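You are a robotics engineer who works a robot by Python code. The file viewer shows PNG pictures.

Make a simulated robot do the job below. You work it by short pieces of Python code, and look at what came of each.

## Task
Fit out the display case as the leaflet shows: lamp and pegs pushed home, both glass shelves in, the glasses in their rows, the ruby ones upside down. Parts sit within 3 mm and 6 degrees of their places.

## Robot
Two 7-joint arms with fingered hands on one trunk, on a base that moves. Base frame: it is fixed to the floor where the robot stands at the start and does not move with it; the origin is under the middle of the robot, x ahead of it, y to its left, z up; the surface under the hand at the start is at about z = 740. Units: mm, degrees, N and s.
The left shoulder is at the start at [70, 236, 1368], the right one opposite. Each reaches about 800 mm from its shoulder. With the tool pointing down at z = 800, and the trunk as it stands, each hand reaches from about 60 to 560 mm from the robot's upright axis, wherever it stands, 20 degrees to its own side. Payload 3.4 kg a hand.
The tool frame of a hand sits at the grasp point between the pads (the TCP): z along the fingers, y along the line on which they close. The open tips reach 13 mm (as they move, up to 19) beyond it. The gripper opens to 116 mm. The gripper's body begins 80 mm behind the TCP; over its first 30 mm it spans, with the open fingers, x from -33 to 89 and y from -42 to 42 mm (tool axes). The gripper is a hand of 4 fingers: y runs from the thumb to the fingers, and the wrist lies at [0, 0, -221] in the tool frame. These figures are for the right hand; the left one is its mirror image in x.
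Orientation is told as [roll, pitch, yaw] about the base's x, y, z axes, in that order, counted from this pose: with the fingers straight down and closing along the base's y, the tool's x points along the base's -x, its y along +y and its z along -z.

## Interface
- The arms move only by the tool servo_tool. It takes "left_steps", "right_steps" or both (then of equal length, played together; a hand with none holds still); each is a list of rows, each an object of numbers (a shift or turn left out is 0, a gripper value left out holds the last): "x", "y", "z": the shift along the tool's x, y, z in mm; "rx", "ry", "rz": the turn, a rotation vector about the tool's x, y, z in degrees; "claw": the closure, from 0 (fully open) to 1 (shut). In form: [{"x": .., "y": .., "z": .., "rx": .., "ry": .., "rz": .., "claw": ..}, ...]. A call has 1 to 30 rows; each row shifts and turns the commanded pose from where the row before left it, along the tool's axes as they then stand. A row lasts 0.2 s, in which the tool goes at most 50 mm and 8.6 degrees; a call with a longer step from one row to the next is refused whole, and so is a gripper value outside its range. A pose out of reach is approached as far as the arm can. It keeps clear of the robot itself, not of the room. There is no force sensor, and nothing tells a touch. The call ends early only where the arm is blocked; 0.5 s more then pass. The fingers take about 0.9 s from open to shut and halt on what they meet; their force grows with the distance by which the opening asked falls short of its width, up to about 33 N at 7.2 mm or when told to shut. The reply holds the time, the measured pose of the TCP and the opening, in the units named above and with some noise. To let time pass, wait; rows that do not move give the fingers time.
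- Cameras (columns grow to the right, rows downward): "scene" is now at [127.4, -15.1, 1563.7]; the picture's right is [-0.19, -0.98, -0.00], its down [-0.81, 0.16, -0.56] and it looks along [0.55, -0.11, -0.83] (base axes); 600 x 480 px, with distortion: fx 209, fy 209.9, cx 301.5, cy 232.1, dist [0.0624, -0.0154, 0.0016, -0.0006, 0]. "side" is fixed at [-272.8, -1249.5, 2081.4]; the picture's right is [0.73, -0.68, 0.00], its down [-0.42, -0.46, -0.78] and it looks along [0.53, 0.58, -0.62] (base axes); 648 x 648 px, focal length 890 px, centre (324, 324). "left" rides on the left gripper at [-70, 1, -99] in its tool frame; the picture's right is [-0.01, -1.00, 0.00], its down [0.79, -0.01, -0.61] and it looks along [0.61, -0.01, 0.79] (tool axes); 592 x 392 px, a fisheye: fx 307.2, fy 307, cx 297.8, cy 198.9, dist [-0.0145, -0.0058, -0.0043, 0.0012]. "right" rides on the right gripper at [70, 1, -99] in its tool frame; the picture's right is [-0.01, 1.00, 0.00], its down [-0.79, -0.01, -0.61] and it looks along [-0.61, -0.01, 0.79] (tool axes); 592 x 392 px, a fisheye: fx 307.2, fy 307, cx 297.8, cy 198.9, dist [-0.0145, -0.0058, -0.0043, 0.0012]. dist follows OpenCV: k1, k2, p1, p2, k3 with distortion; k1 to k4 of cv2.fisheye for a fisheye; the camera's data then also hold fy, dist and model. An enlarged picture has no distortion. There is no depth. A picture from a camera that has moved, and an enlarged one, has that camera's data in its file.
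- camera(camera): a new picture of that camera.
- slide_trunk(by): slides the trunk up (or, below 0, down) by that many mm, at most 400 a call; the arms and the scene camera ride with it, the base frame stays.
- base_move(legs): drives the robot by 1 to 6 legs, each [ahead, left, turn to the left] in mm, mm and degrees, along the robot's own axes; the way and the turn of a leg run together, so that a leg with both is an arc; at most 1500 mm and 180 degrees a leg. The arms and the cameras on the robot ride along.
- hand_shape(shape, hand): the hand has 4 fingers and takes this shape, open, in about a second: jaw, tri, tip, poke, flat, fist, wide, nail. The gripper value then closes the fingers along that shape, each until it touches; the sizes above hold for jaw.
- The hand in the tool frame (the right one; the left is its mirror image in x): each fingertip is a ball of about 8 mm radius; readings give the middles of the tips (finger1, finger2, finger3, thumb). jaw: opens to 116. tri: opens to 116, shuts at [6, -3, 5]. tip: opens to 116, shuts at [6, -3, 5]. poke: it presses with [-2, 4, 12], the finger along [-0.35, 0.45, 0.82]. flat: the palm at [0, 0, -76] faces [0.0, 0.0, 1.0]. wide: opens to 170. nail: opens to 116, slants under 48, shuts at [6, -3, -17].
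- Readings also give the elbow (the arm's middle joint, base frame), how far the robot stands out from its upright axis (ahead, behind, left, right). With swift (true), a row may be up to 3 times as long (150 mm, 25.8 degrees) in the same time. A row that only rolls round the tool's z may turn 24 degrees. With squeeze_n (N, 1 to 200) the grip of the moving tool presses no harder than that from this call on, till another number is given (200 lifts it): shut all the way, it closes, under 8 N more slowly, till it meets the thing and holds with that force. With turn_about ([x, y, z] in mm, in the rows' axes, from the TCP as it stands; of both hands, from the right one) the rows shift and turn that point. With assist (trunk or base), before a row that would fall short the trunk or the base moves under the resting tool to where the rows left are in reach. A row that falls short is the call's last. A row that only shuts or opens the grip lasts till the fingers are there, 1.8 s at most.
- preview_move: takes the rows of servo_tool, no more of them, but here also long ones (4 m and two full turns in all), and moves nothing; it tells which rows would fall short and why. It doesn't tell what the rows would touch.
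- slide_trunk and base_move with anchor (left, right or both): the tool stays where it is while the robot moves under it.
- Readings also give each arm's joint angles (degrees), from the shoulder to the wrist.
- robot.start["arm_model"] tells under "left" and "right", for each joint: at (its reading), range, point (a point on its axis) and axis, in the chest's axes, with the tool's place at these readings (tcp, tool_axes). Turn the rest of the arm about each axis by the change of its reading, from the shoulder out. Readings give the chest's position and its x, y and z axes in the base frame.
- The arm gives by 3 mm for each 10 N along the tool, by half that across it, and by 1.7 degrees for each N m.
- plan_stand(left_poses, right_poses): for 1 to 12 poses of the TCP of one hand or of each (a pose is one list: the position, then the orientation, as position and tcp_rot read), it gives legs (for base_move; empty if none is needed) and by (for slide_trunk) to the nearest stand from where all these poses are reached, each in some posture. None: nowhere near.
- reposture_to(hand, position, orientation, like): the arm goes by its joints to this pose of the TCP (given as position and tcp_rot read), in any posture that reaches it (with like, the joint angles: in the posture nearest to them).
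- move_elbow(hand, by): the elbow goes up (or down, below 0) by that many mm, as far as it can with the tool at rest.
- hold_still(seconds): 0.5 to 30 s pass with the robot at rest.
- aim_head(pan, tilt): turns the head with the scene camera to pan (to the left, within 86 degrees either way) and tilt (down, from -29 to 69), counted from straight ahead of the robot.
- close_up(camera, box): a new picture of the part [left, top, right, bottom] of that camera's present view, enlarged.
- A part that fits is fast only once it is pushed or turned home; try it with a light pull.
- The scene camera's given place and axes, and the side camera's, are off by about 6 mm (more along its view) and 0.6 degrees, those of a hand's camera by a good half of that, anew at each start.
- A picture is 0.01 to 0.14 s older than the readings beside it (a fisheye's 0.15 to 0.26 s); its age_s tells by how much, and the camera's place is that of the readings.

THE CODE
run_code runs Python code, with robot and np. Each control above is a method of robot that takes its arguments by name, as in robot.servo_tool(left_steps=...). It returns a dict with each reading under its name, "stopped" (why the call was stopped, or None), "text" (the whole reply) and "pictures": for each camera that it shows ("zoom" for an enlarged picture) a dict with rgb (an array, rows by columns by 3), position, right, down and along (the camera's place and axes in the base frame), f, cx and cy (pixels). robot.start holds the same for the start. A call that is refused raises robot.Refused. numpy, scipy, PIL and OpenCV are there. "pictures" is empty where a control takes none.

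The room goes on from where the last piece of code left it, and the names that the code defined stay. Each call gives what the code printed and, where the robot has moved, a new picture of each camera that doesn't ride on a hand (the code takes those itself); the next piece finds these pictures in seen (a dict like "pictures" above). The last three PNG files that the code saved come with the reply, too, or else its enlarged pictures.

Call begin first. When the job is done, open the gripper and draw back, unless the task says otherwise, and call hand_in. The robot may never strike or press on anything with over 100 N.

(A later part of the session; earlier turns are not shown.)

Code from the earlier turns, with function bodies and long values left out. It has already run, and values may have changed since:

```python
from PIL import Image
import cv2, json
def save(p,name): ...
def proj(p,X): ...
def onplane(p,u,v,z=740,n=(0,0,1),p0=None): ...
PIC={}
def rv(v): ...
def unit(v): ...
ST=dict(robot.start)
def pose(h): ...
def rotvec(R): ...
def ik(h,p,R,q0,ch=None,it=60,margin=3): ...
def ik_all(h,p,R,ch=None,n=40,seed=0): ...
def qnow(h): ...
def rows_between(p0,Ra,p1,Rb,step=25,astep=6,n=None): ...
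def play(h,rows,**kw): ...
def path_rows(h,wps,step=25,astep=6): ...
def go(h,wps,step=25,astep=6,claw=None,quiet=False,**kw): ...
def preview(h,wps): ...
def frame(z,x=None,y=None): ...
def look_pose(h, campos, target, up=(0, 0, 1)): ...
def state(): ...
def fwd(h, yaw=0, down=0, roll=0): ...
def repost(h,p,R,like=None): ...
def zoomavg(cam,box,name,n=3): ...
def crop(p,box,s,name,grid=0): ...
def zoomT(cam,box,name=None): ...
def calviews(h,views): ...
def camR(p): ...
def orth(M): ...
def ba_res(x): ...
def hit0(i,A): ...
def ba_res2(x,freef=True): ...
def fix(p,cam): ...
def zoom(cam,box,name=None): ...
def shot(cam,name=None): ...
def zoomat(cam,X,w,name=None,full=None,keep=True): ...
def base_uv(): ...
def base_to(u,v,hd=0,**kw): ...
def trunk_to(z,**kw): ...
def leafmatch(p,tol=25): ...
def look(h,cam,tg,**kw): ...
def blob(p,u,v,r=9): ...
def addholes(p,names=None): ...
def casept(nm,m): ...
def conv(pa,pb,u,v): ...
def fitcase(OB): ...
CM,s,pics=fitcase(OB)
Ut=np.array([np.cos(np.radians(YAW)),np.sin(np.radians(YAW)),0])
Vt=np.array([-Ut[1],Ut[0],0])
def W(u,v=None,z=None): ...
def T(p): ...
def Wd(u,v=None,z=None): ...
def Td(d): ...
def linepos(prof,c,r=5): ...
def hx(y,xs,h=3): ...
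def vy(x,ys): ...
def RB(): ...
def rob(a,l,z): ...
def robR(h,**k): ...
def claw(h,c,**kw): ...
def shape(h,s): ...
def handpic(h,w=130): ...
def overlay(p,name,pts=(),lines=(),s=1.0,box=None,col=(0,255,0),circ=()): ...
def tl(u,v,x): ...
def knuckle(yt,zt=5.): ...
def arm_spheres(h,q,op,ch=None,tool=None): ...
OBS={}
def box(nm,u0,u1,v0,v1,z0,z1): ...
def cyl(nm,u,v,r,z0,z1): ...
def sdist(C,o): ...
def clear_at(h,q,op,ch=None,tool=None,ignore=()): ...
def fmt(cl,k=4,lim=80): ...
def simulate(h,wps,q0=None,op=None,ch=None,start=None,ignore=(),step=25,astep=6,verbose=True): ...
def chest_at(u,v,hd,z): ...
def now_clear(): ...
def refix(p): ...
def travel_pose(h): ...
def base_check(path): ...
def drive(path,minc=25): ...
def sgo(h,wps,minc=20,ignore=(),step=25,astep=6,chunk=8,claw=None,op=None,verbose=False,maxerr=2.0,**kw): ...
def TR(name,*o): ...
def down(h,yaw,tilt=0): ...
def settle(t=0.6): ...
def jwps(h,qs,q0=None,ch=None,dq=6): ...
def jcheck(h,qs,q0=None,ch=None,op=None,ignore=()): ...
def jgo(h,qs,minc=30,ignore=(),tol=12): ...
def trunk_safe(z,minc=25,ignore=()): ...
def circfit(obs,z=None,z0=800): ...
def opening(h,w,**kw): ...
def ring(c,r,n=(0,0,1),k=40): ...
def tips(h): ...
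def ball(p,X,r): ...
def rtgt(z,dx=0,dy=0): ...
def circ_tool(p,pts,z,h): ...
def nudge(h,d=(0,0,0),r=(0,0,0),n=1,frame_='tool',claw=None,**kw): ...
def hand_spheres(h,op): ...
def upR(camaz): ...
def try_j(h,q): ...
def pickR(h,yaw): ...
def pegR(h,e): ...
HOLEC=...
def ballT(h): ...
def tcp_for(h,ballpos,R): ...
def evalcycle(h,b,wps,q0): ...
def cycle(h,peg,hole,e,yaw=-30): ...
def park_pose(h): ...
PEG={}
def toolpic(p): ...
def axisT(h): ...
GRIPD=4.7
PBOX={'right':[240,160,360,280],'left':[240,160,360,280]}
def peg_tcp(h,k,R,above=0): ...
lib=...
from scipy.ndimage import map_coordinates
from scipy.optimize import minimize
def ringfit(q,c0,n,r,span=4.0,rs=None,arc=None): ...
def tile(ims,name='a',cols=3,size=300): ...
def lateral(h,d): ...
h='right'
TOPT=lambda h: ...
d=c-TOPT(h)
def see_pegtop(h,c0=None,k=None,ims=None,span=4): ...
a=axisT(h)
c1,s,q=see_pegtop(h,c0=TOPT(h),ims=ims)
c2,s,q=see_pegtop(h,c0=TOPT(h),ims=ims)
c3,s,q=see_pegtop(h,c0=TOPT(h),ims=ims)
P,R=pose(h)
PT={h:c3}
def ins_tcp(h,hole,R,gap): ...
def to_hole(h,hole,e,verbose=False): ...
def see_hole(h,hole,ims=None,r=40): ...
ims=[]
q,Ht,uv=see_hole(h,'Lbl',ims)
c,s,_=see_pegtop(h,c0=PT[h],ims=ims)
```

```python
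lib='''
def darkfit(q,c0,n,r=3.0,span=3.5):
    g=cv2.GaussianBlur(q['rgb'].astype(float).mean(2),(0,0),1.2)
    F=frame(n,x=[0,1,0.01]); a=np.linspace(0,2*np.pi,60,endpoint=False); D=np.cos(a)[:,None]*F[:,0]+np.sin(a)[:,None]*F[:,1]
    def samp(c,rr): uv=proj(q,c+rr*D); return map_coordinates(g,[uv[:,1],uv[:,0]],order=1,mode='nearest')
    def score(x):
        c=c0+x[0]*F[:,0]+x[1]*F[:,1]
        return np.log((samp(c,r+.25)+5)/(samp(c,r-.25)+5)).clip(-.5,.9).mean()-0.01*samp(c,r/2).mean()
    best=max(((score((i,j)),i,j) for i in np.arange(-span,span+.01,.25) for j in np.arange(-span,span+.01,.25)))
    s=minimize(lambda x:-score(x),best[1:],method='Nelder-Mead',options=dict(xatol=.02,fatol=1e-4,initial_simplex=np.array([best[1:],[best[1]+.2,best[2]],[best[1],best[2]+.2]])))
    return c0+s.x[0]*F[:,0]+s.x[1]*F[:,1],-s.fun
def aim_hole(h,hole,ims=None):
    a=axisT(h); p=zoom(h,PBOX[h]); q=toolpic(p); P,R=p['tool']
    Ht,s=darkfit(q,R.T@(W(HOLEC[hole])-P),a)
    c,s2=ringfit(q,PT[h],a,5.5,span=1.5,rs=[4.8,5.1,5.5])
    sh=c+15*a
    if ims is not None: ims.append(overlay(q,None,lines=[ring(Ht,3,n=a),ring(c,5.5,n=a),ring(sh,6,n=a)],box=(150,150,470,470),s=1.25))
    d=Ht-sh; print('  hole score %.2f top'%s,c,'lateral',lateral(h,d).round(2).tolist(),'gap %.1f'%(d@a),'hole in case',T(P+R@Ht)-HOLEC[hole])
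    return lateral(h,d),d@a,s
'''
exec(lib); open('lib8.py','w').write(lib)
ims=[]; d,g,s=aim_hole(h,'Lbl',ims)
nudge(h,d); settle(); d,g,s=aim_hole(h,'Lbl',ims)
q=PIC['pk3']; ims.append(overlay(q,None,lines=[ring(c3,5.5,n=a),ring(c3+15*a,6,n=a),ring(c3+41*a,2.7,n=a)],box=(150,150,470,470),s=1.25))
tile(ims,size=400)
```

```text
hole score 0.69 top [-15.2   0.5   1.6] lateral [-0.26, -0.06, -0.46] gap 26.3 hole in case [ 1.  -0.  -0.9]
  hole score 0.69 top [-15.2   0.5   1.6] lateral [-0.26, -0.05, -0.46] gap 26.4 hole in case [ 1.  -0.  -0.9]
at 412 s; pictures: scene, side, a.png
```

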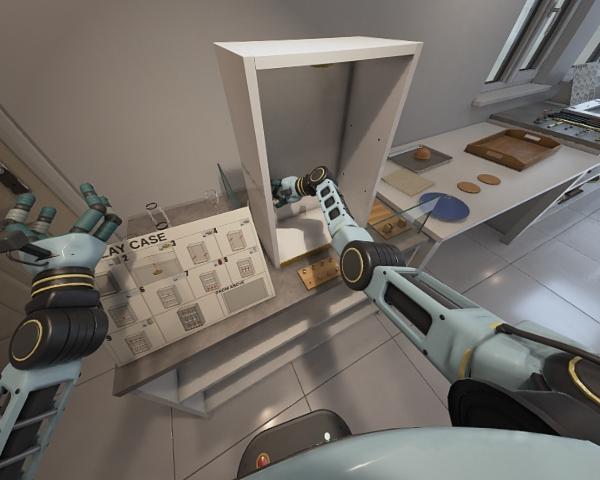

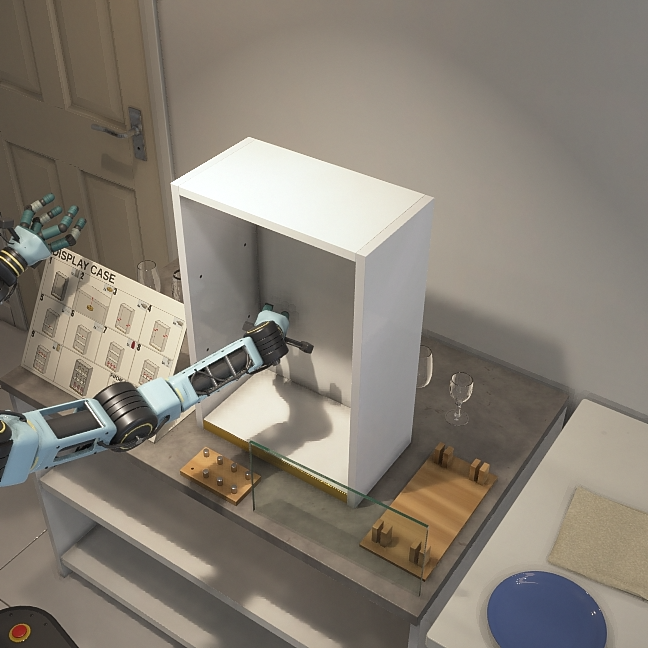

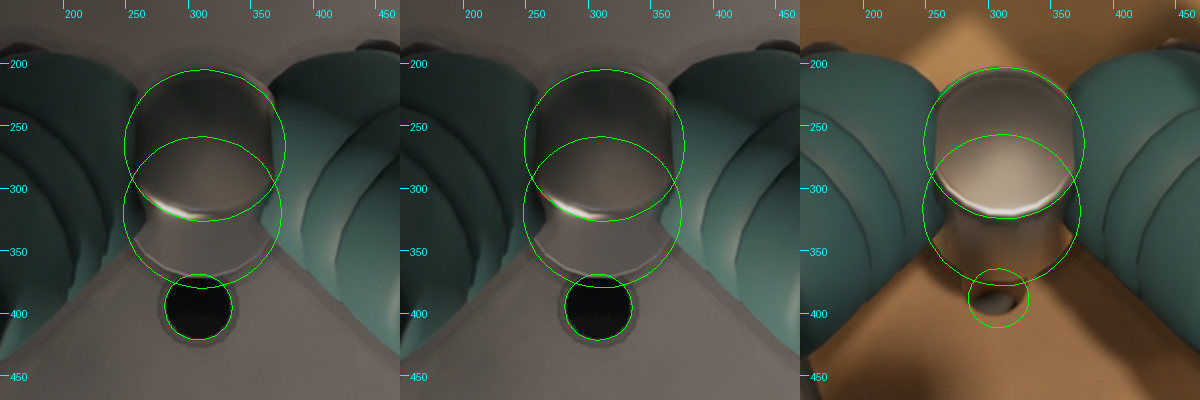

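```python
def push_log(h,steps,P0,cum,ims,maxlag=3.5):
    a=axisT(h); n=pose(h)[1]@a
    for st in steps:
        nudge(h,a*st,n=max(2,int(abs(st)/2.5))); cum+=st; settle(0.5)
        P,R=pose(h); trav=(P-P0)@n; c,s,q=see_pegtop(h,c0=PT[h],span=2.5)
        ims.append(overlay(q,None,lines=[ring(c,5.5,n=a)],box=(150,150,470,470),s=1))
        print('  cmd %.1f trav %.1f side'%(cum,trav),Td(P-P0-n*trav),'top',lateral(h,c-PT[h]),'ball to wall %.1f'%(CM['a']-abs(T(P+R@ballT(h))[1])))
        if cum-trav>maxlag: break
    return cum
P0=pose(h)[0]; ims=[]
nudge(h,a*10+unit(d)*0.3,n=3); cum=10
cum=push_log(h,[4,3,3,3,3],P0,cum,ims,maxlag=2.5)
tile(ims,cols=5,size=240)
```

```text
cmd 14.0 trav 14.0 side [-0.6  0.   1.8] top [-0.1  0.  -0.2] ball to wall 23.0
  cmd 17.0 trav 16.1 side [-1.5  0.  -0.3] top [-0.1  0.  -0.2] ball to wall 20.9
  cmd 20.0 trav 19.9 side [-0.7  0.   1.5] top [-0.  -0.1 -0. ] ball to wall 17.1
  cmd 23.0 trav 22.4 side [-1.8  0.   1.8] top [0. 0. 0.] ball to wall 14.6
  cmd 26.0 trav 23.1 side [ 0.2 -0.   0.1] top [0.  0.1 0. ] ball to wall 13.9
at 419 s; pictures: scene, side, a.png
```

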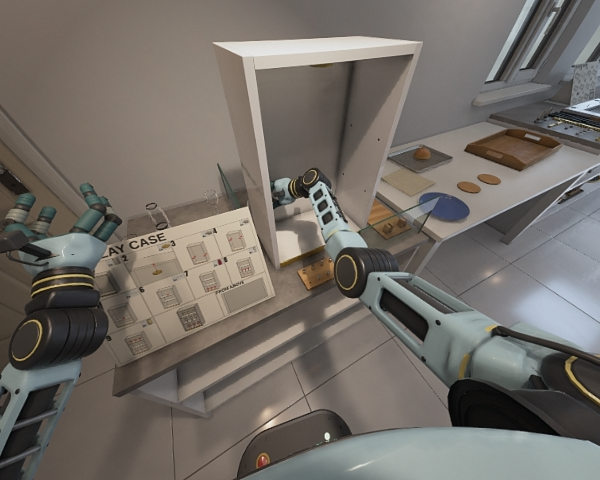

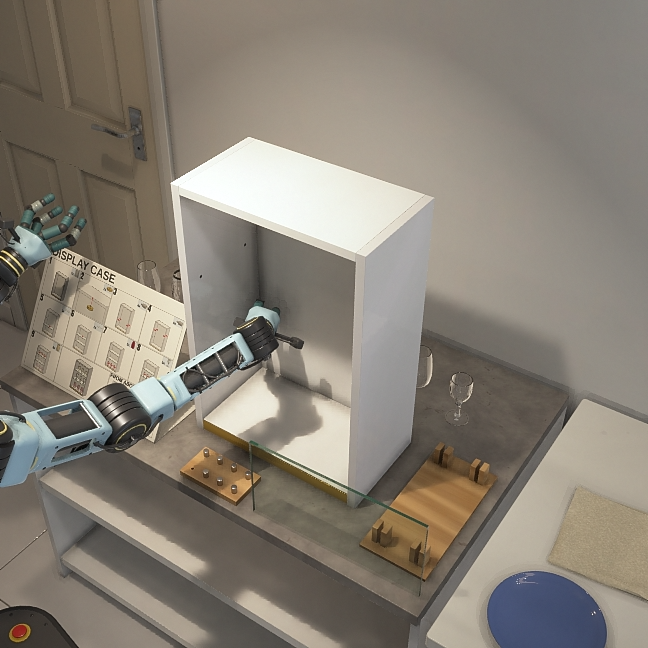

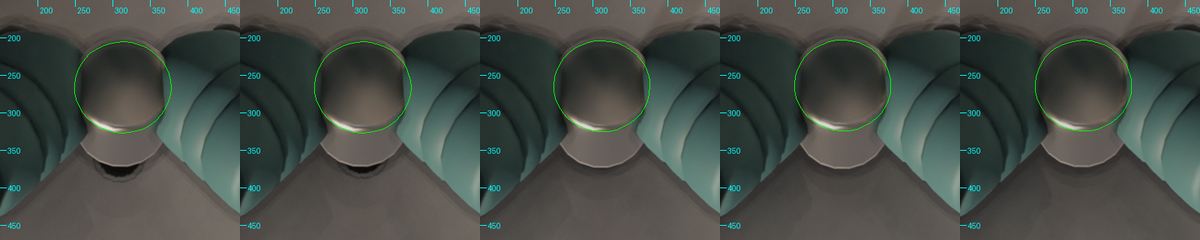

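```python
ims=[]
cum=push_log(h,[1.5,1.5,1.5],P0,cum,ims,maxlag=5)
print(ST[h+'_fingertips'])
tile(ims,cols=5,size=300)
zoomat('side',W(HOLEC['Lbl']),50,'b'); zoomat('scene',W(HOLEC['Lbl']),50,'c')
```

```text
cmd 27.5 trav 23.0 side [-2.   0.   1.4] top [0.  0.2 0. ] ball to wall 13.9
  cmd 29.0 trav 23.3 side [-1.8  0.   1.4] top [0.  0.1 0. ] ball to wall 13.7
[[18.9, 7.2, 4.2], [-18.7, 10.8, 5.8], [-19.0, -9.9, 3.9], [18.0, -3.2, 2.8]]
at 421 s; pictures: scene, side, a.png, b.png, c.png
```

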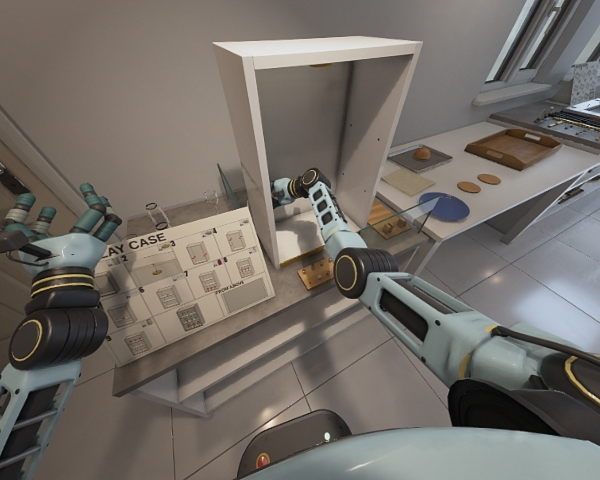

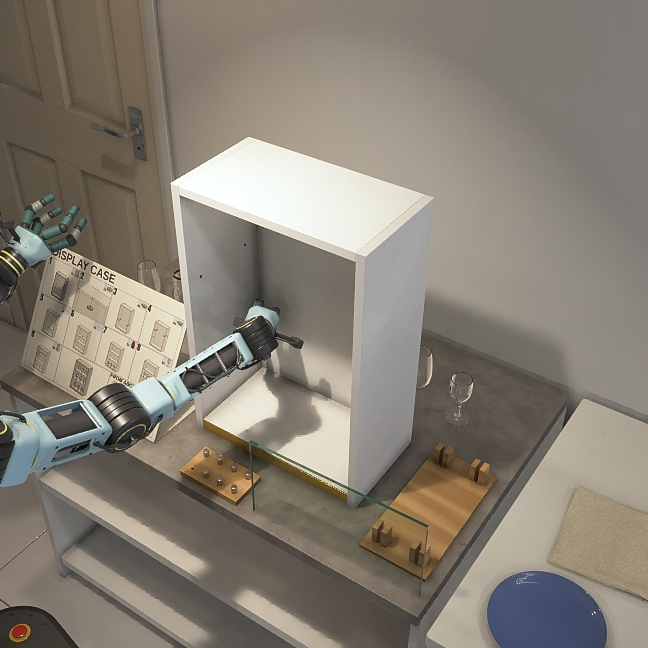

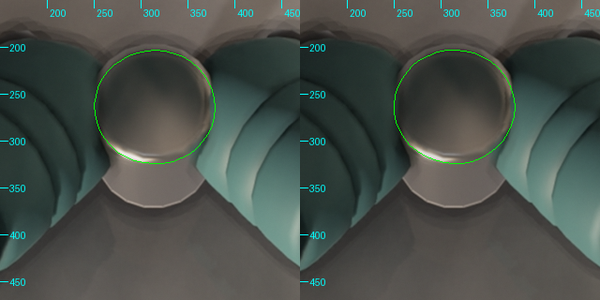

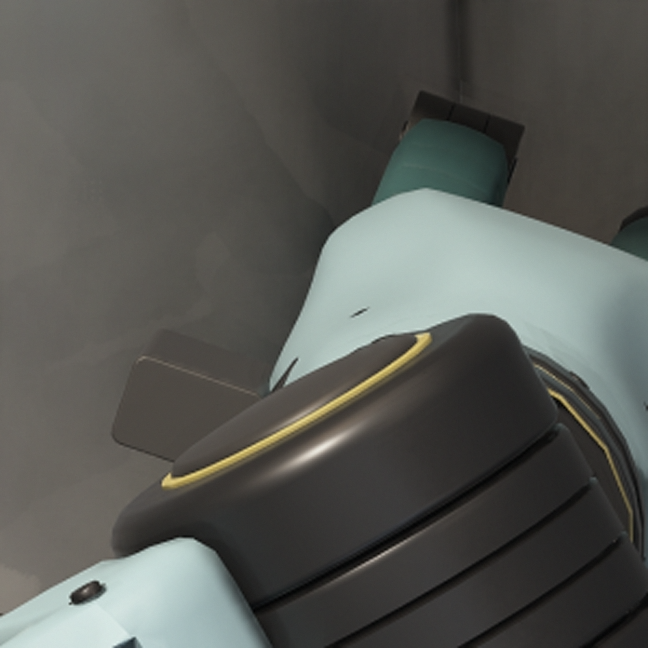

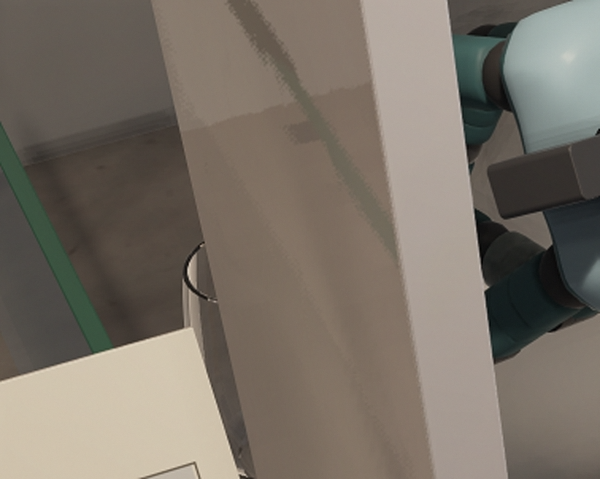

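```python
ims=[]
cum=push_log(h,[-5.8,-2],P0,cum,ims,maxlag=9)
```

```text
cmd 23.2 trav 22.8 side [-1.7  0.   1.2] top [-0.   0.  -0.1] ball to wall 14.2
  cmd 21.2 trav 23.0 side [-0.6  0.   1.6] top [-0. -0. -0.] ball to wall 14.0
at 424 s; pictures: scene, side, 534_zoom.png, 537_zoom.png
```

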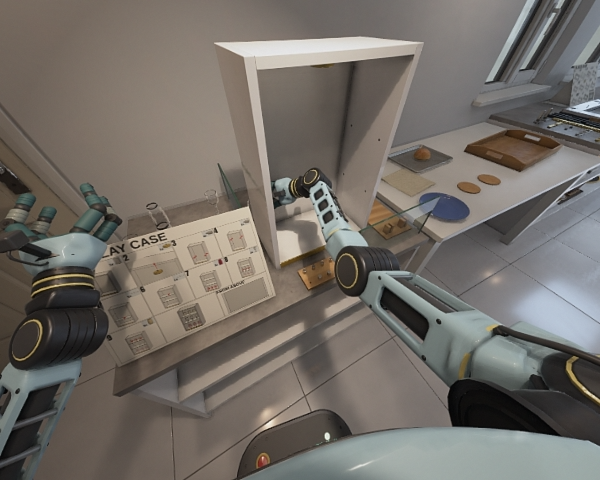

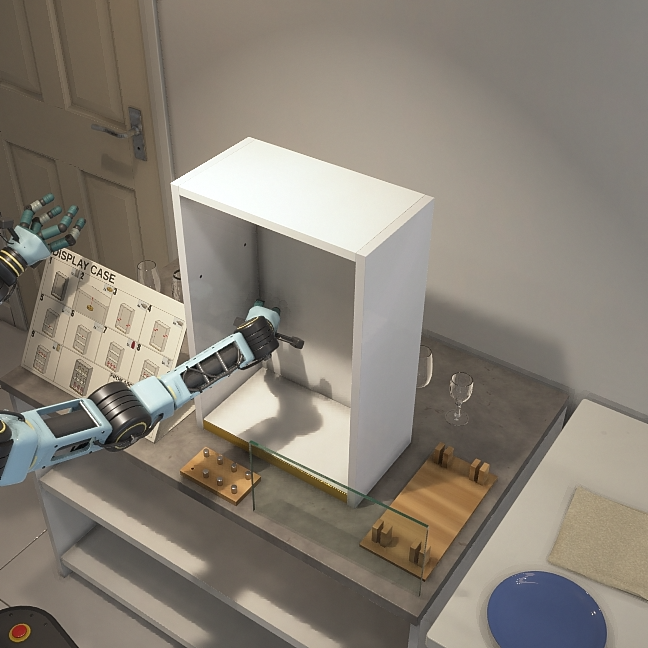

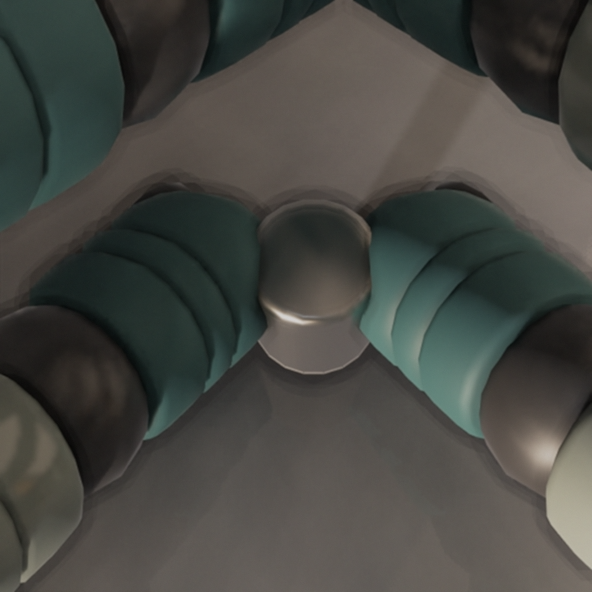

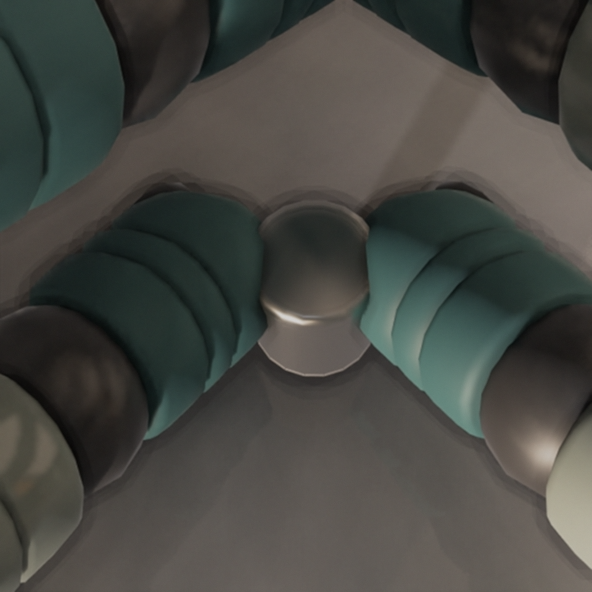

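```python
def release_peg(h,hole):
    a=axisT(h); nudge(h,a*1.5); opening(h,26); nudge(h,-a*25,n=4)
    P,R=pose(h); sgo(h,[(P-R[:,2]*70+Wd(-15,0,0),R)],minc=3)
    settle(); return zoomat(h,W(HOLEC[hole]),70)
p=release_peg(h,'Lbl'); n=Vt
overlay(p,'a',lines=[ring(W(HOLEC['Lbl']),5.5,n=n),ring(W(HOLEC['Lbl'])-15*n,5.5,n=n)]); save(p,'b.png')
```

```text
right at [109.2  88.8 970. ] err [0.7 0.6 1.2] [-0.2  0.   0. ] op 24.4 elb [-317.   98.  991.] q [ 46.  -7.  16.  70.  33. -78. 144.] |
at 429 s; pictures: scene, side, a.png, b.png
```

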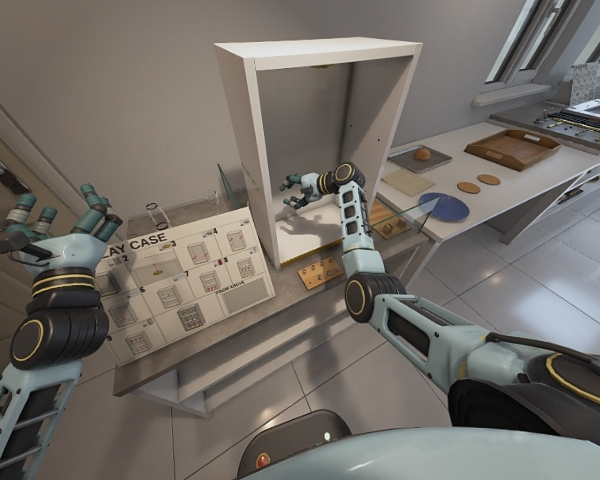

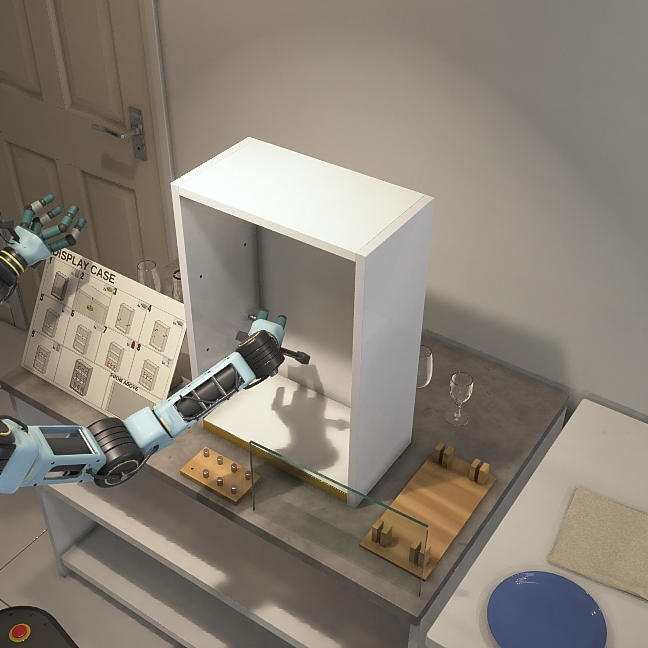

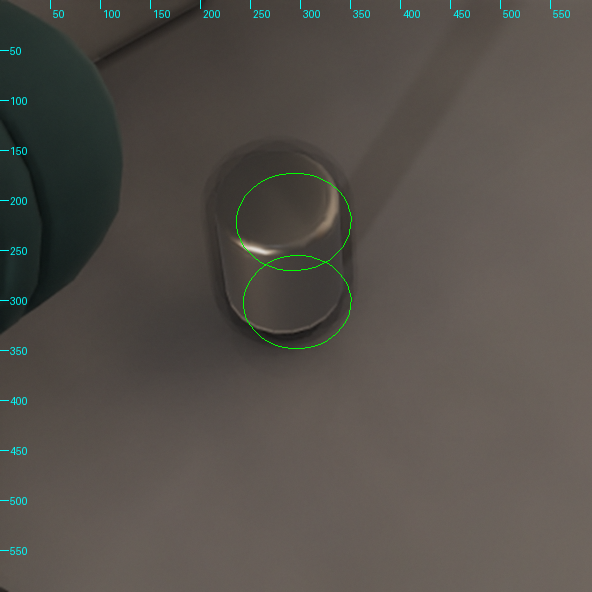

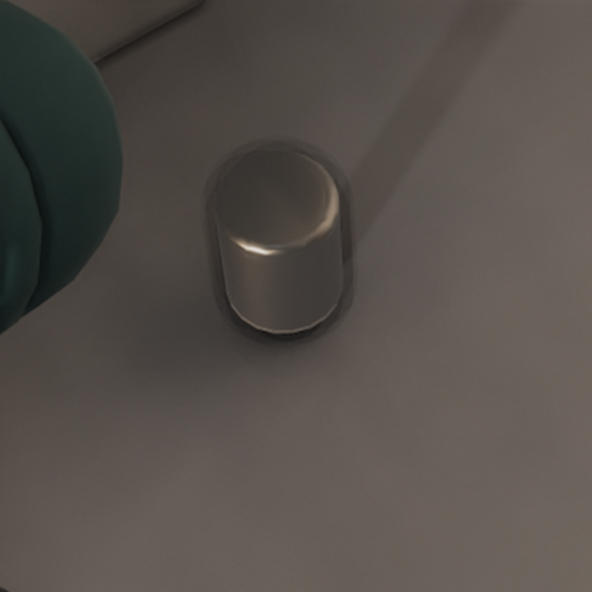

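```python
lib='''
def add_peg_obs(hole):
    c=HOLEC[hole]; s=np.sign(c[1]); box('peg'+hole,c[0]-6,c[0]+6,c[1]-s*18,c[1],c[2]-6,c[2]+6)
def to_peg(h,k,yaw,verbose=False):
    Rp=pickR(h,yaw); P,R=pose(h); wps=[]
    if T(P)[0]>-40:
        Rm=R@rv(rotvec(R.T@Rp)*0.5); wps.append((W(-50,(70 if h=='right' else 20),1040 if P[2]>1050 else 1010),Rm))
    wps.append((peg_tcp(h,k,Rp,110),Rp))
    sgo(h,wps,minc=12,verbose=verbose)
    if abs(ST[h+'_opening']-21)>4: opening(h,22)
    sgo(h,[(peg_tcp(h,k,Rp,18),Rp)],minc=5,step=20); settle()
def grab_peg(h,k,ims):
    a=axisT(h)
    c,s,q=see_pegtop(h,k=k,ims=ims); d=c-TOPT(h); print('  above: %.1f'%s,lateral(h,d),round(d@a,1))
    if s<2.8 or np.linalg.norm(lateral(h,d))>4.5: raise RuntimeError('peg not seen well')
    nudge(h,lateral(h,d)+a*(d@a-8),n=3); nudge(h,a*8,n=4); settle()
    for _ in range(2):
        c,s,q=see_pegtop(h,k=k); d=c-TOPT(h); print('  at: %.1f'%s,lateral(h,d),round(d@a,1))
        if np.linalg.norm(lateral(h,d))<0.7 and abs(d@a)<1.3: break
        if np.linalg.norm(d)>4: raise RuntimeError('peg off')
        nudge(h,lateral(h,d)+a*np.clip(d@a,-1,1)*0.6); settle()
    claw(h,1,squeeze_n=20); settle()
    c1,s,q=see_pegtop(h,c0=TOPT(h),ims=ims,span=2.5)
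    nudge(h,-a*14,n=7); nudge(h,-a*12,n=3); settle()
    c3,s,q=see_pegtop(h,c0=TOPT(h),ims=ims,span=2.5); PT[h]=c3
    ft=np.array(ST[h+'_fingertips']); far=ft[np.abs(ft[:,0]-ballT(h)[0])<5]
    print('  held',c1,c3,'%.1f'%s,'tips',far[:,1])
    if np.ptp(far[:,1])<17: raise RuntimeError('peg not held')
'''
exec(lib); open('lib9.py','w').write(lib)
add_peg_obs('Lbl')
ims=[]
to_peg(h,'F2',-20); grab_peg(h,'F2',ims)
to_hole(h,'Lfl',35)
d,g,s=aim_hole(h,'Lfl',ims); tile(ims,cols=4,size=300)
```

```text
right at [-102.2   80.4  892.1] err [-0.7 -0.6  0.1] [ 0.  -0.3 -0.1] op 24.4 elb [-553.   39.  897.] q [ -6.  19. -25. 130. -23. -68. 132.] | 
right at [-101.2   80.1  800.8] err [ 0.4 -0.9  0.8] [0.3 0.2 0. ] op 24.4 elb [-572.   46.  894.] q [-10.  19. -27. 116. -31. -54. 142.] | pegboard/tip 20, table/tip 31
  above: 4.3 [-0.7  0.5 -1.3] 18.6
  at: 4.3 [-0.5 -0.2 -0.8] -1.1
  at: 4.5 [0.4 0.6 0.6] -0.6
  held [-15.8  -0.8   0.7] [-15.6  -0.5   1.1] 4.0 tips [ 10.8 -11.6]
right at [  6.4  75.9 957.8] err [-0.7  1.8  1.1] [-0.4  0.1  0.5] op 0.0 elb [-373.  123.  934.] q [ 29.  -9.  20.  98.  35. -92. 144.] | shelfA/cam 52
right at [ 42.  125.6 933.1] err [ 2.9  1.  -1.2] [ 0.4  0.  -0.3] op 0.0 elb [-378.  133.  938.] q [ 28. -12.  14.  92.  33. -82. 146.] | caseL/tip 27
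  hole score 0.68 top [-16.2  -0.9  -0. ] lateral [-0.74, 1.7, -1.28] gap 25.9 hole in case [ 0.1  0.  -0.3]
at 454 s; pictures: scene, side, a.png
```

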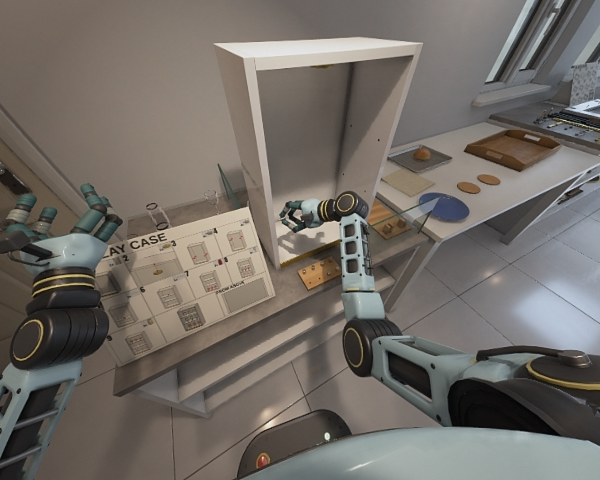

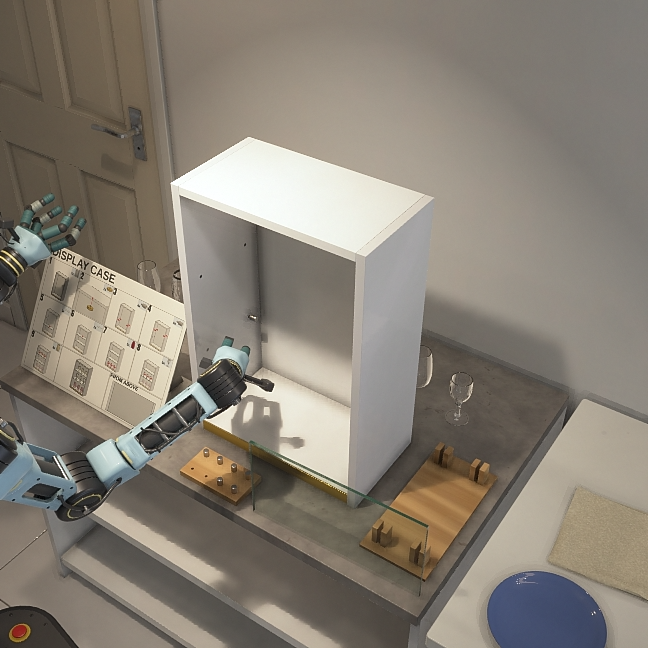

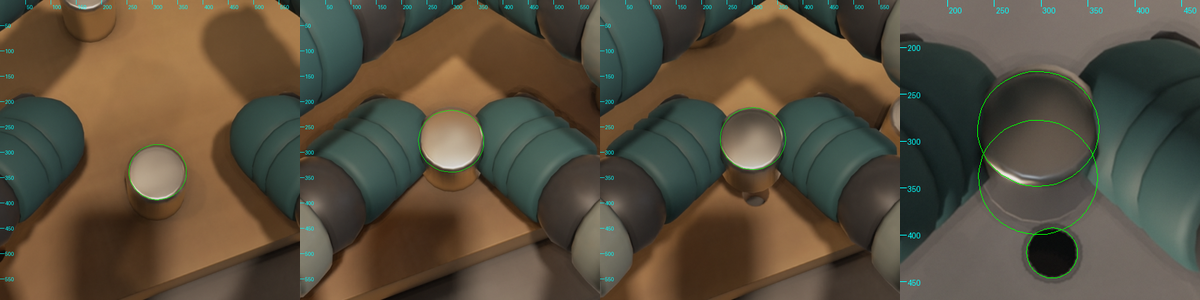

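```python
lib='''
def aim_hole(h,hole,ims=None):
    a=axisT(h); p=zoom(h,PBOX[h]); q=toolpic(p); P,R=p['tool']
    Ht,s=darkfit(q,R.T@(W(HOLEC[hole])-P),a,span=4.5); c=PT[h]; sh=c+15*a
    if ims is not None: ims.append(overlay(q,None,lines=[ring(Ht,3,n=a),ring(c,5.5,n=a),ring(sh,5.5,n=a)],box=(150,150,470,470),s=1.25))
    d=Ht-sh; print('  hole score %.2f'%s,'lateral',lateral(h,d).round(2).tolist(),'gap %.1f'%(d@a),'hole in case',T(P+R@Ht)-HOLEC[hole])
    return lateral(h,d),d@a,s
def insert_peg(h,hole,ims):
    a=axisT(h)
    for i in range(4):
        d,g,s=aim_hole(h,hole,ims if i==0 else None)
        if s<0.4: raise RuntimeError('hole not seen well')
        if np.linalg.norm(d)<0.65: break
        nudge(h,d*0.9); settle()
    aim_hole(h,hole,ims)
    P0,R=pose(h); n=R@a; wall=lambda:CM['a']-abs(T(pose(h)[0]+pose(h)[1]@ballT(h))[1])
    nudge(h,a*13+d*0.5,n=4); cum=13; last=0
    for st in(3,3,3,2.5,2,2,2,2):
        nudge(h,a*st,n=2); cum+=st; settle(0.5); trav=(pose(h)[0]-P0)@n
        print('  cmd %.1f trav %.1f wall %.1f'%(cum,trav,wall()),end=';')
        if wall()>17 and cum-trav>2.5:
            nudge(h,-a*8,n=2); ims.append(zoom(h,PBOX[h])['rgb']); raise RuntimeError('pin seems to miss')
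        if cum-trav>3.6: break
    ims.append(zoom(h,PBOX[h])['rgb'][150:470,150:470])
    nudge(h,-a*(cum-trav+2.2),n=3); settle(0.5); t2=(pose(h)[0]-P0)@n
    print('\\n  pull test: gave %.1f of 2.2'%(trav-t2))
    return trav-t2
'''
exec(lib); open('lib10.py','w').write(lib)
ims=[]; gv=insert_peg(h,'Lfl',ims)
if gv<1.5: ims.append(release_peg(h,'Lfl')['rgb']); add_peg_obs('Lfl')
tile(ims,cols=4,size=300)
```

```text
hole score 0.70 lateral [-1.35, 1.33, -2.34] gap 25.9 hole in case [ 0.1  0.  -0.3]
  hole score 0.48 lateral [0.04, 0.4, 0.06] gap 28.1 hole in case [ 0.   0.  -0.4]
  hole score 0.48 lateral [0.04, 0.4, 0.06] gap 28.1 hole in case [ 0.   0.  -0.4]
  cmd 16.0 trav 15.6 wall 23.0;  cmd 19.0 trav 19.5 wall 19.1;  cmd 22.0 trav 22.3 wall 16.3;  cmd 24.5 trav 24.5 wall 14.1;  cmd 26.5 trav 27.1 wall 11.5;  cmd 28.5 trav 29.3 wall 9.3;  cmd 30.5 trav 31.4 wall 7.2;  cmd 32.5 trav 34.1 wall 4.5;
  pull test: gave 0.1 of 2.2
right at [-27.3  97.7 968.4] err [-1.4 -0.1 -0.7] [ 0.  -0.1 -0.2] op 26.6 elb [-402.  121.  915.] q [ 21.  -8.  15. 110.  39. -92. 152.] | shelfA/cam 53, caseL/tip 58
at 474 s; pictures: scene, side, a.png
```

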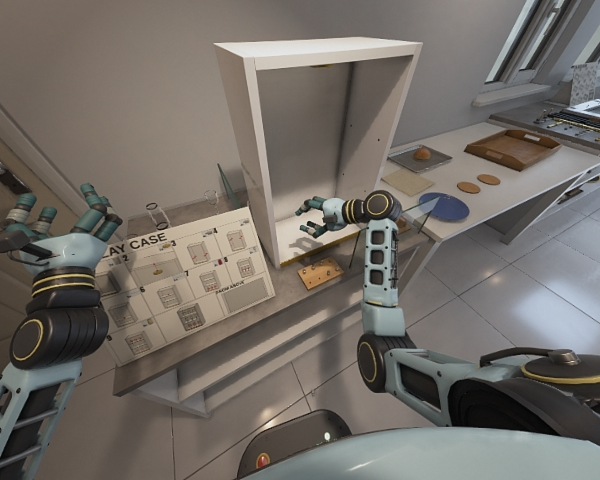

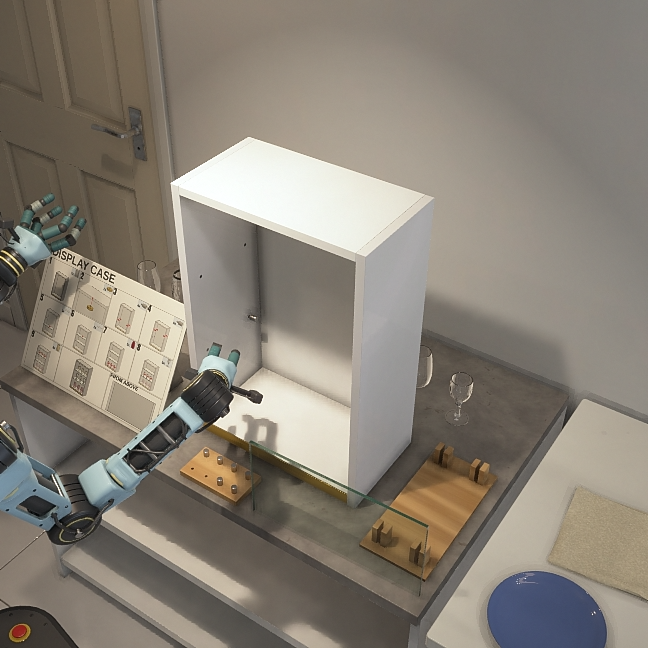

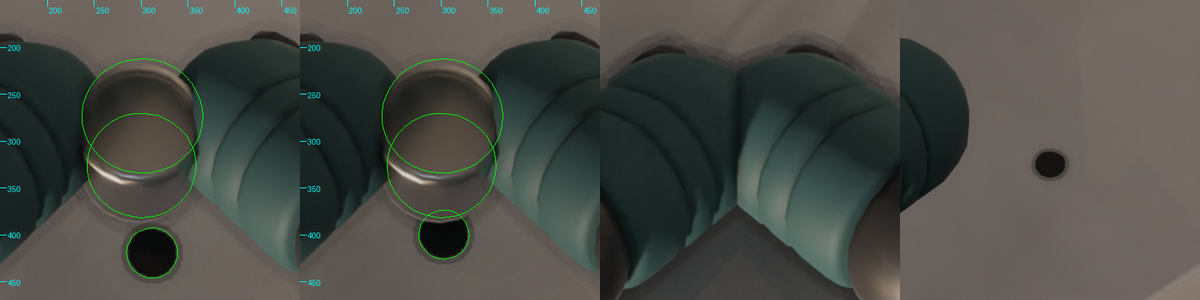

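```python
OBS.pop('pegLfl')
P,R=pose(h); sgo(h,[(W(-50,70,1030),R@rv(rotvec(R.T@pickR(h,0))*0.6))])
settle()
zoom('side',[170,360,370,520],'a'); zoom('scene',[250,190,390,310],'b'); shot('right','c')
```

```text
right at [ -48.3   70.4 1030.4] err [1.7 0.4 0.4] [ 0.   0.1 -0.2] op 26.6 elb [-413.   38.  923.] q [ 24.  12.  -0. 124.  30. -94. 126.] |
at 478 s; pictures: scene, side, a.png, b.png, c.png
```

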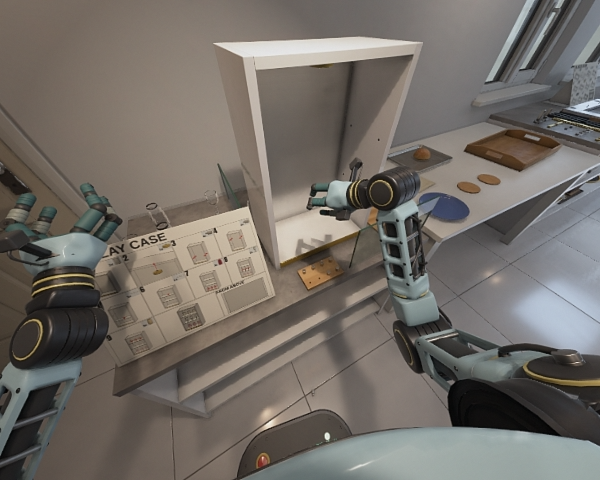

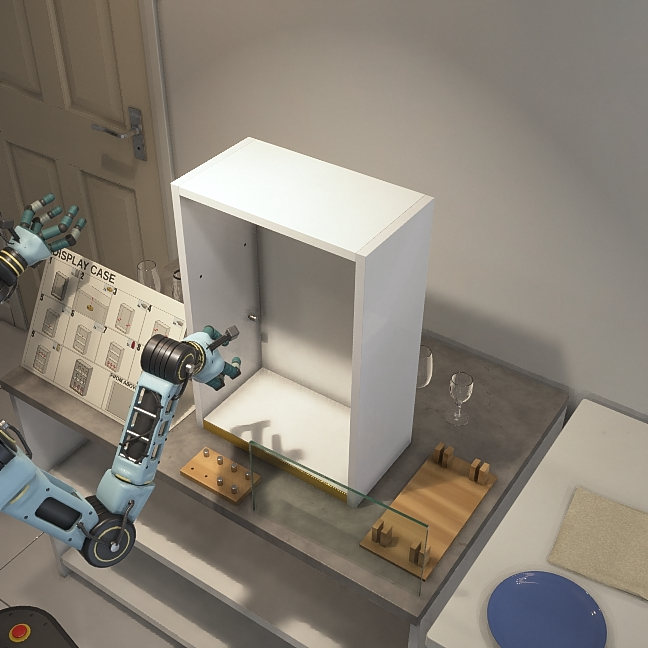

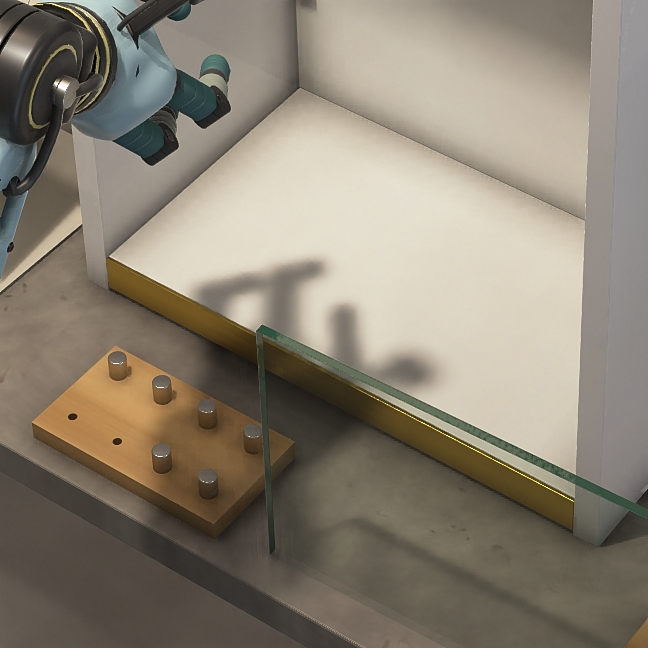

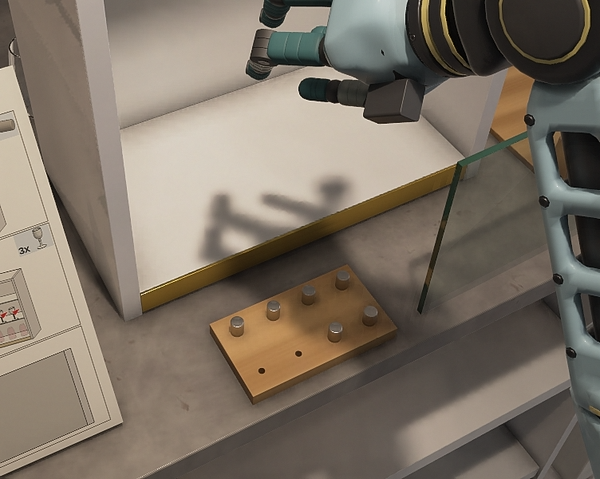

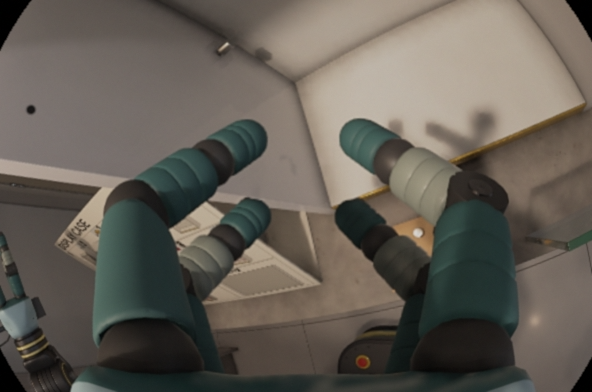

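```python
p=zoom('scene',[282,368,342,416],'fl1')
print(T(onplane(shot('scene'),312,393,z=6)),base_uv())
zoom('scene',[150,300,450,480],'a')
```

```text
[-275.6  179.4    6. ] (np.float64(-553.8256407964814), np.float64(362.98827517290454), np.float64(-12.245678350333357))
at 478 s; pictures: fl1.png, a.png
```

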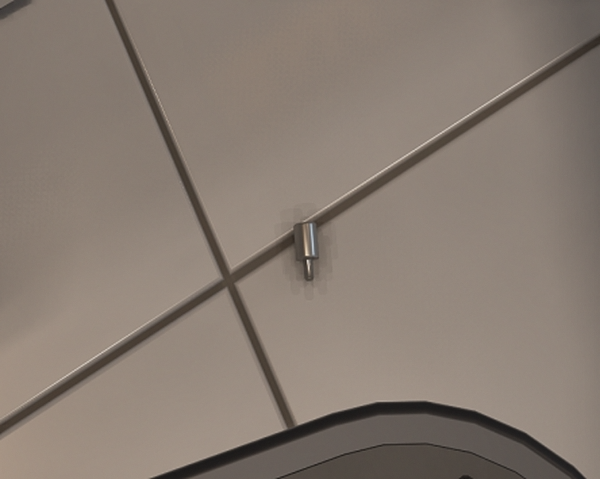

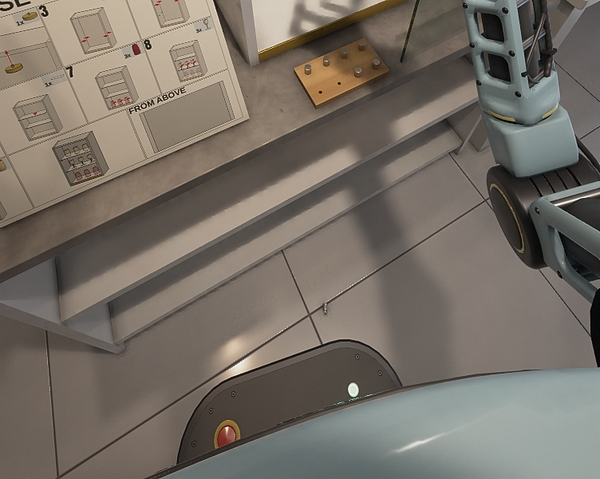

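```python
FLOORPEG=T(onplane(PIC['fl1'],306,241,z=5.5)); print(FLOORPEG,T(onplane(PIC['fl1'],309,279,z=5.5))-T(onplane(PIC['fl1'],305,224,z=5.5)))
P,R=pose(h)
a1=zoomat('right',W(HOLEC['Lbl']),50)
sgo(h,[(W(-60,160,960),fwd('right',yaw=-5,down=15))],verbose=True); settle()
a2=zoomat('right',W(HOLEC['Lbl']),50)
tile([a1['rgb'],a2['rgb']],size=592); PIC['g1'],PIC['g2']=a1,a2; print(T(a1['position']),T(a2['position']))
```

```text
[-273.2  174.1    5.5] [-21.    9.6   0. ]
  sim [-60. 160. 960.] ikerr 0.0 dq 9 [ -1.  15. -30. 129. -24. -54. 124.] elb [-524.   60.  891.] | caseL/tip 39, leaf/tip 74
right at [-61.  160.4 958. ] err [-1.   0.4 -2. ] [-0.2  0.3  0.2] op 26.6 elb [-528.   60.  891.] q [ -2.  15. -30. 130. -25. -54. 124.] | caseL/tip 41
[ -82.1   15.8 1126.3] [-134.7  167.1 1046.2]
at 480 s; pictures: scene, side, a.png
```

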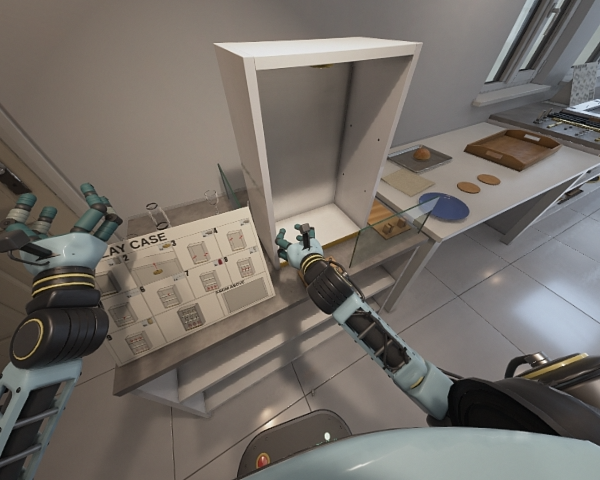

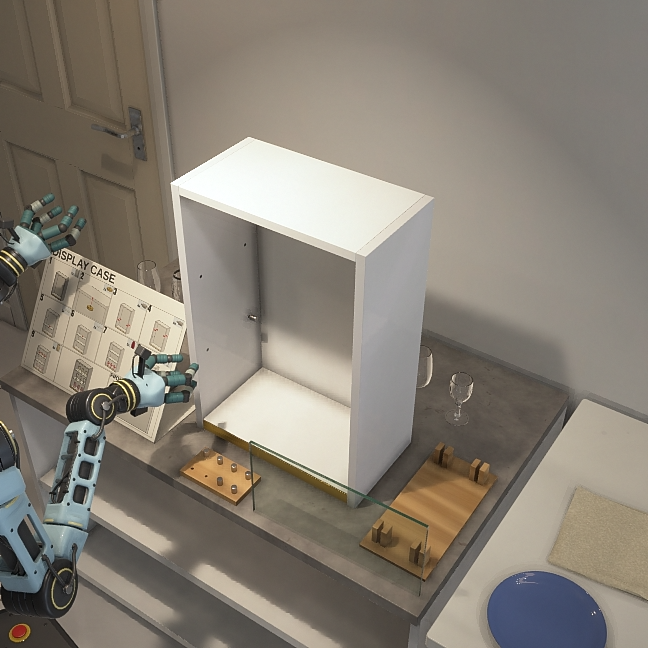

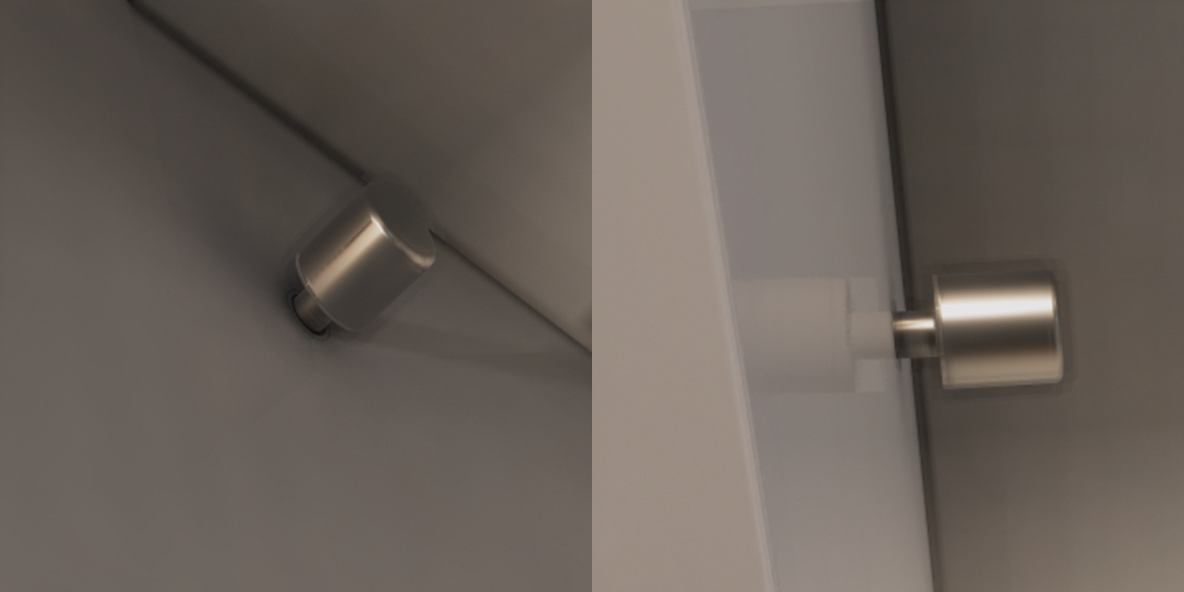

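```python
OBS.pop('pegLbl')
def press_setup(h,hole,e,op=30,gap=16):
    R=pegR(h,e); a=axisT(h)
    if abs(ST[h+'_opening']-op)>3: opening(h,op)
    yb=ST[h+'_opening']/2+8; sy=np.sign(R[:,1]@Ut)
    b=np.array([ballT(h)[0],sy*yb,5.]); n=R@a
    tcp=lambda d:W(HOLEC[hole])-n*d-R@b
    return R,b,n,tcp
R,b,n,tcp=press_setup(h,'Lbl',35); print(b,Td(R[:,1]))
P,Rp=pose(h)
sgo(h,[(W(-50,80,1010),Rp@rv(rotvec(Rp.T@R)*0.5)),(tcp(70)-R[:,2]*45,R)],minc=12,verbose=True)
sgo(h,[(tcp(42),R)],minc=4,step=10); settle()
p=zoom(h,[200,130,400,330]); q=toolpic(p); P,Rm=p['tool']
Ht=Rm.T@(W(HOLEC['Lbl'])-P); a=axisT(h)
overlay(q,'a',lines=[ring(Ht-18.3*a,5.5,n=a),ball(q,b,8),ring(b+a*((Ht-18.3*a-b)@a),5.5,n=a)])
```

```text
[-19. -23.   5.] [-0.6 -0.  -0.8]
  sim [ -50.   80. 1010.] ikerr 0.0 dq 7 [ 15.   8.  -1. 127.  24. -84. 133.] elb [-445.   64.  906.] | caseL/tip 39, leaf/tip 80
  sim [127.   69.1 939.2] ikerr 0.0 dq 12 [ 50.  -1.  13.  54.  40. -70. 138.] elb [-311.   70. 1008.] | caseB/tip 46, shelfA/forearm 59, caseL/dist 64
right at [127.   69.2 941.1] err [0.  0.1 1.9] [ 0.  -0.2  0.2] op 30.1 elb [-312.   71. 1004.] q [ 49.  -1.  14.  56.  40. -72. 139.] | caseB/tip 45
right at [158.9 120.  916.8] err [-0.   0.3 -0.1] [-0.1 -0.3  0.1] op 30.1 elb [-291.   91. 1022.] q [ 54.  -5.  12.  43.  38. -61. 136.] | caseB/tip 14, caseL/tip 33
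at 489 s; pictures: scene, side, a.png
```

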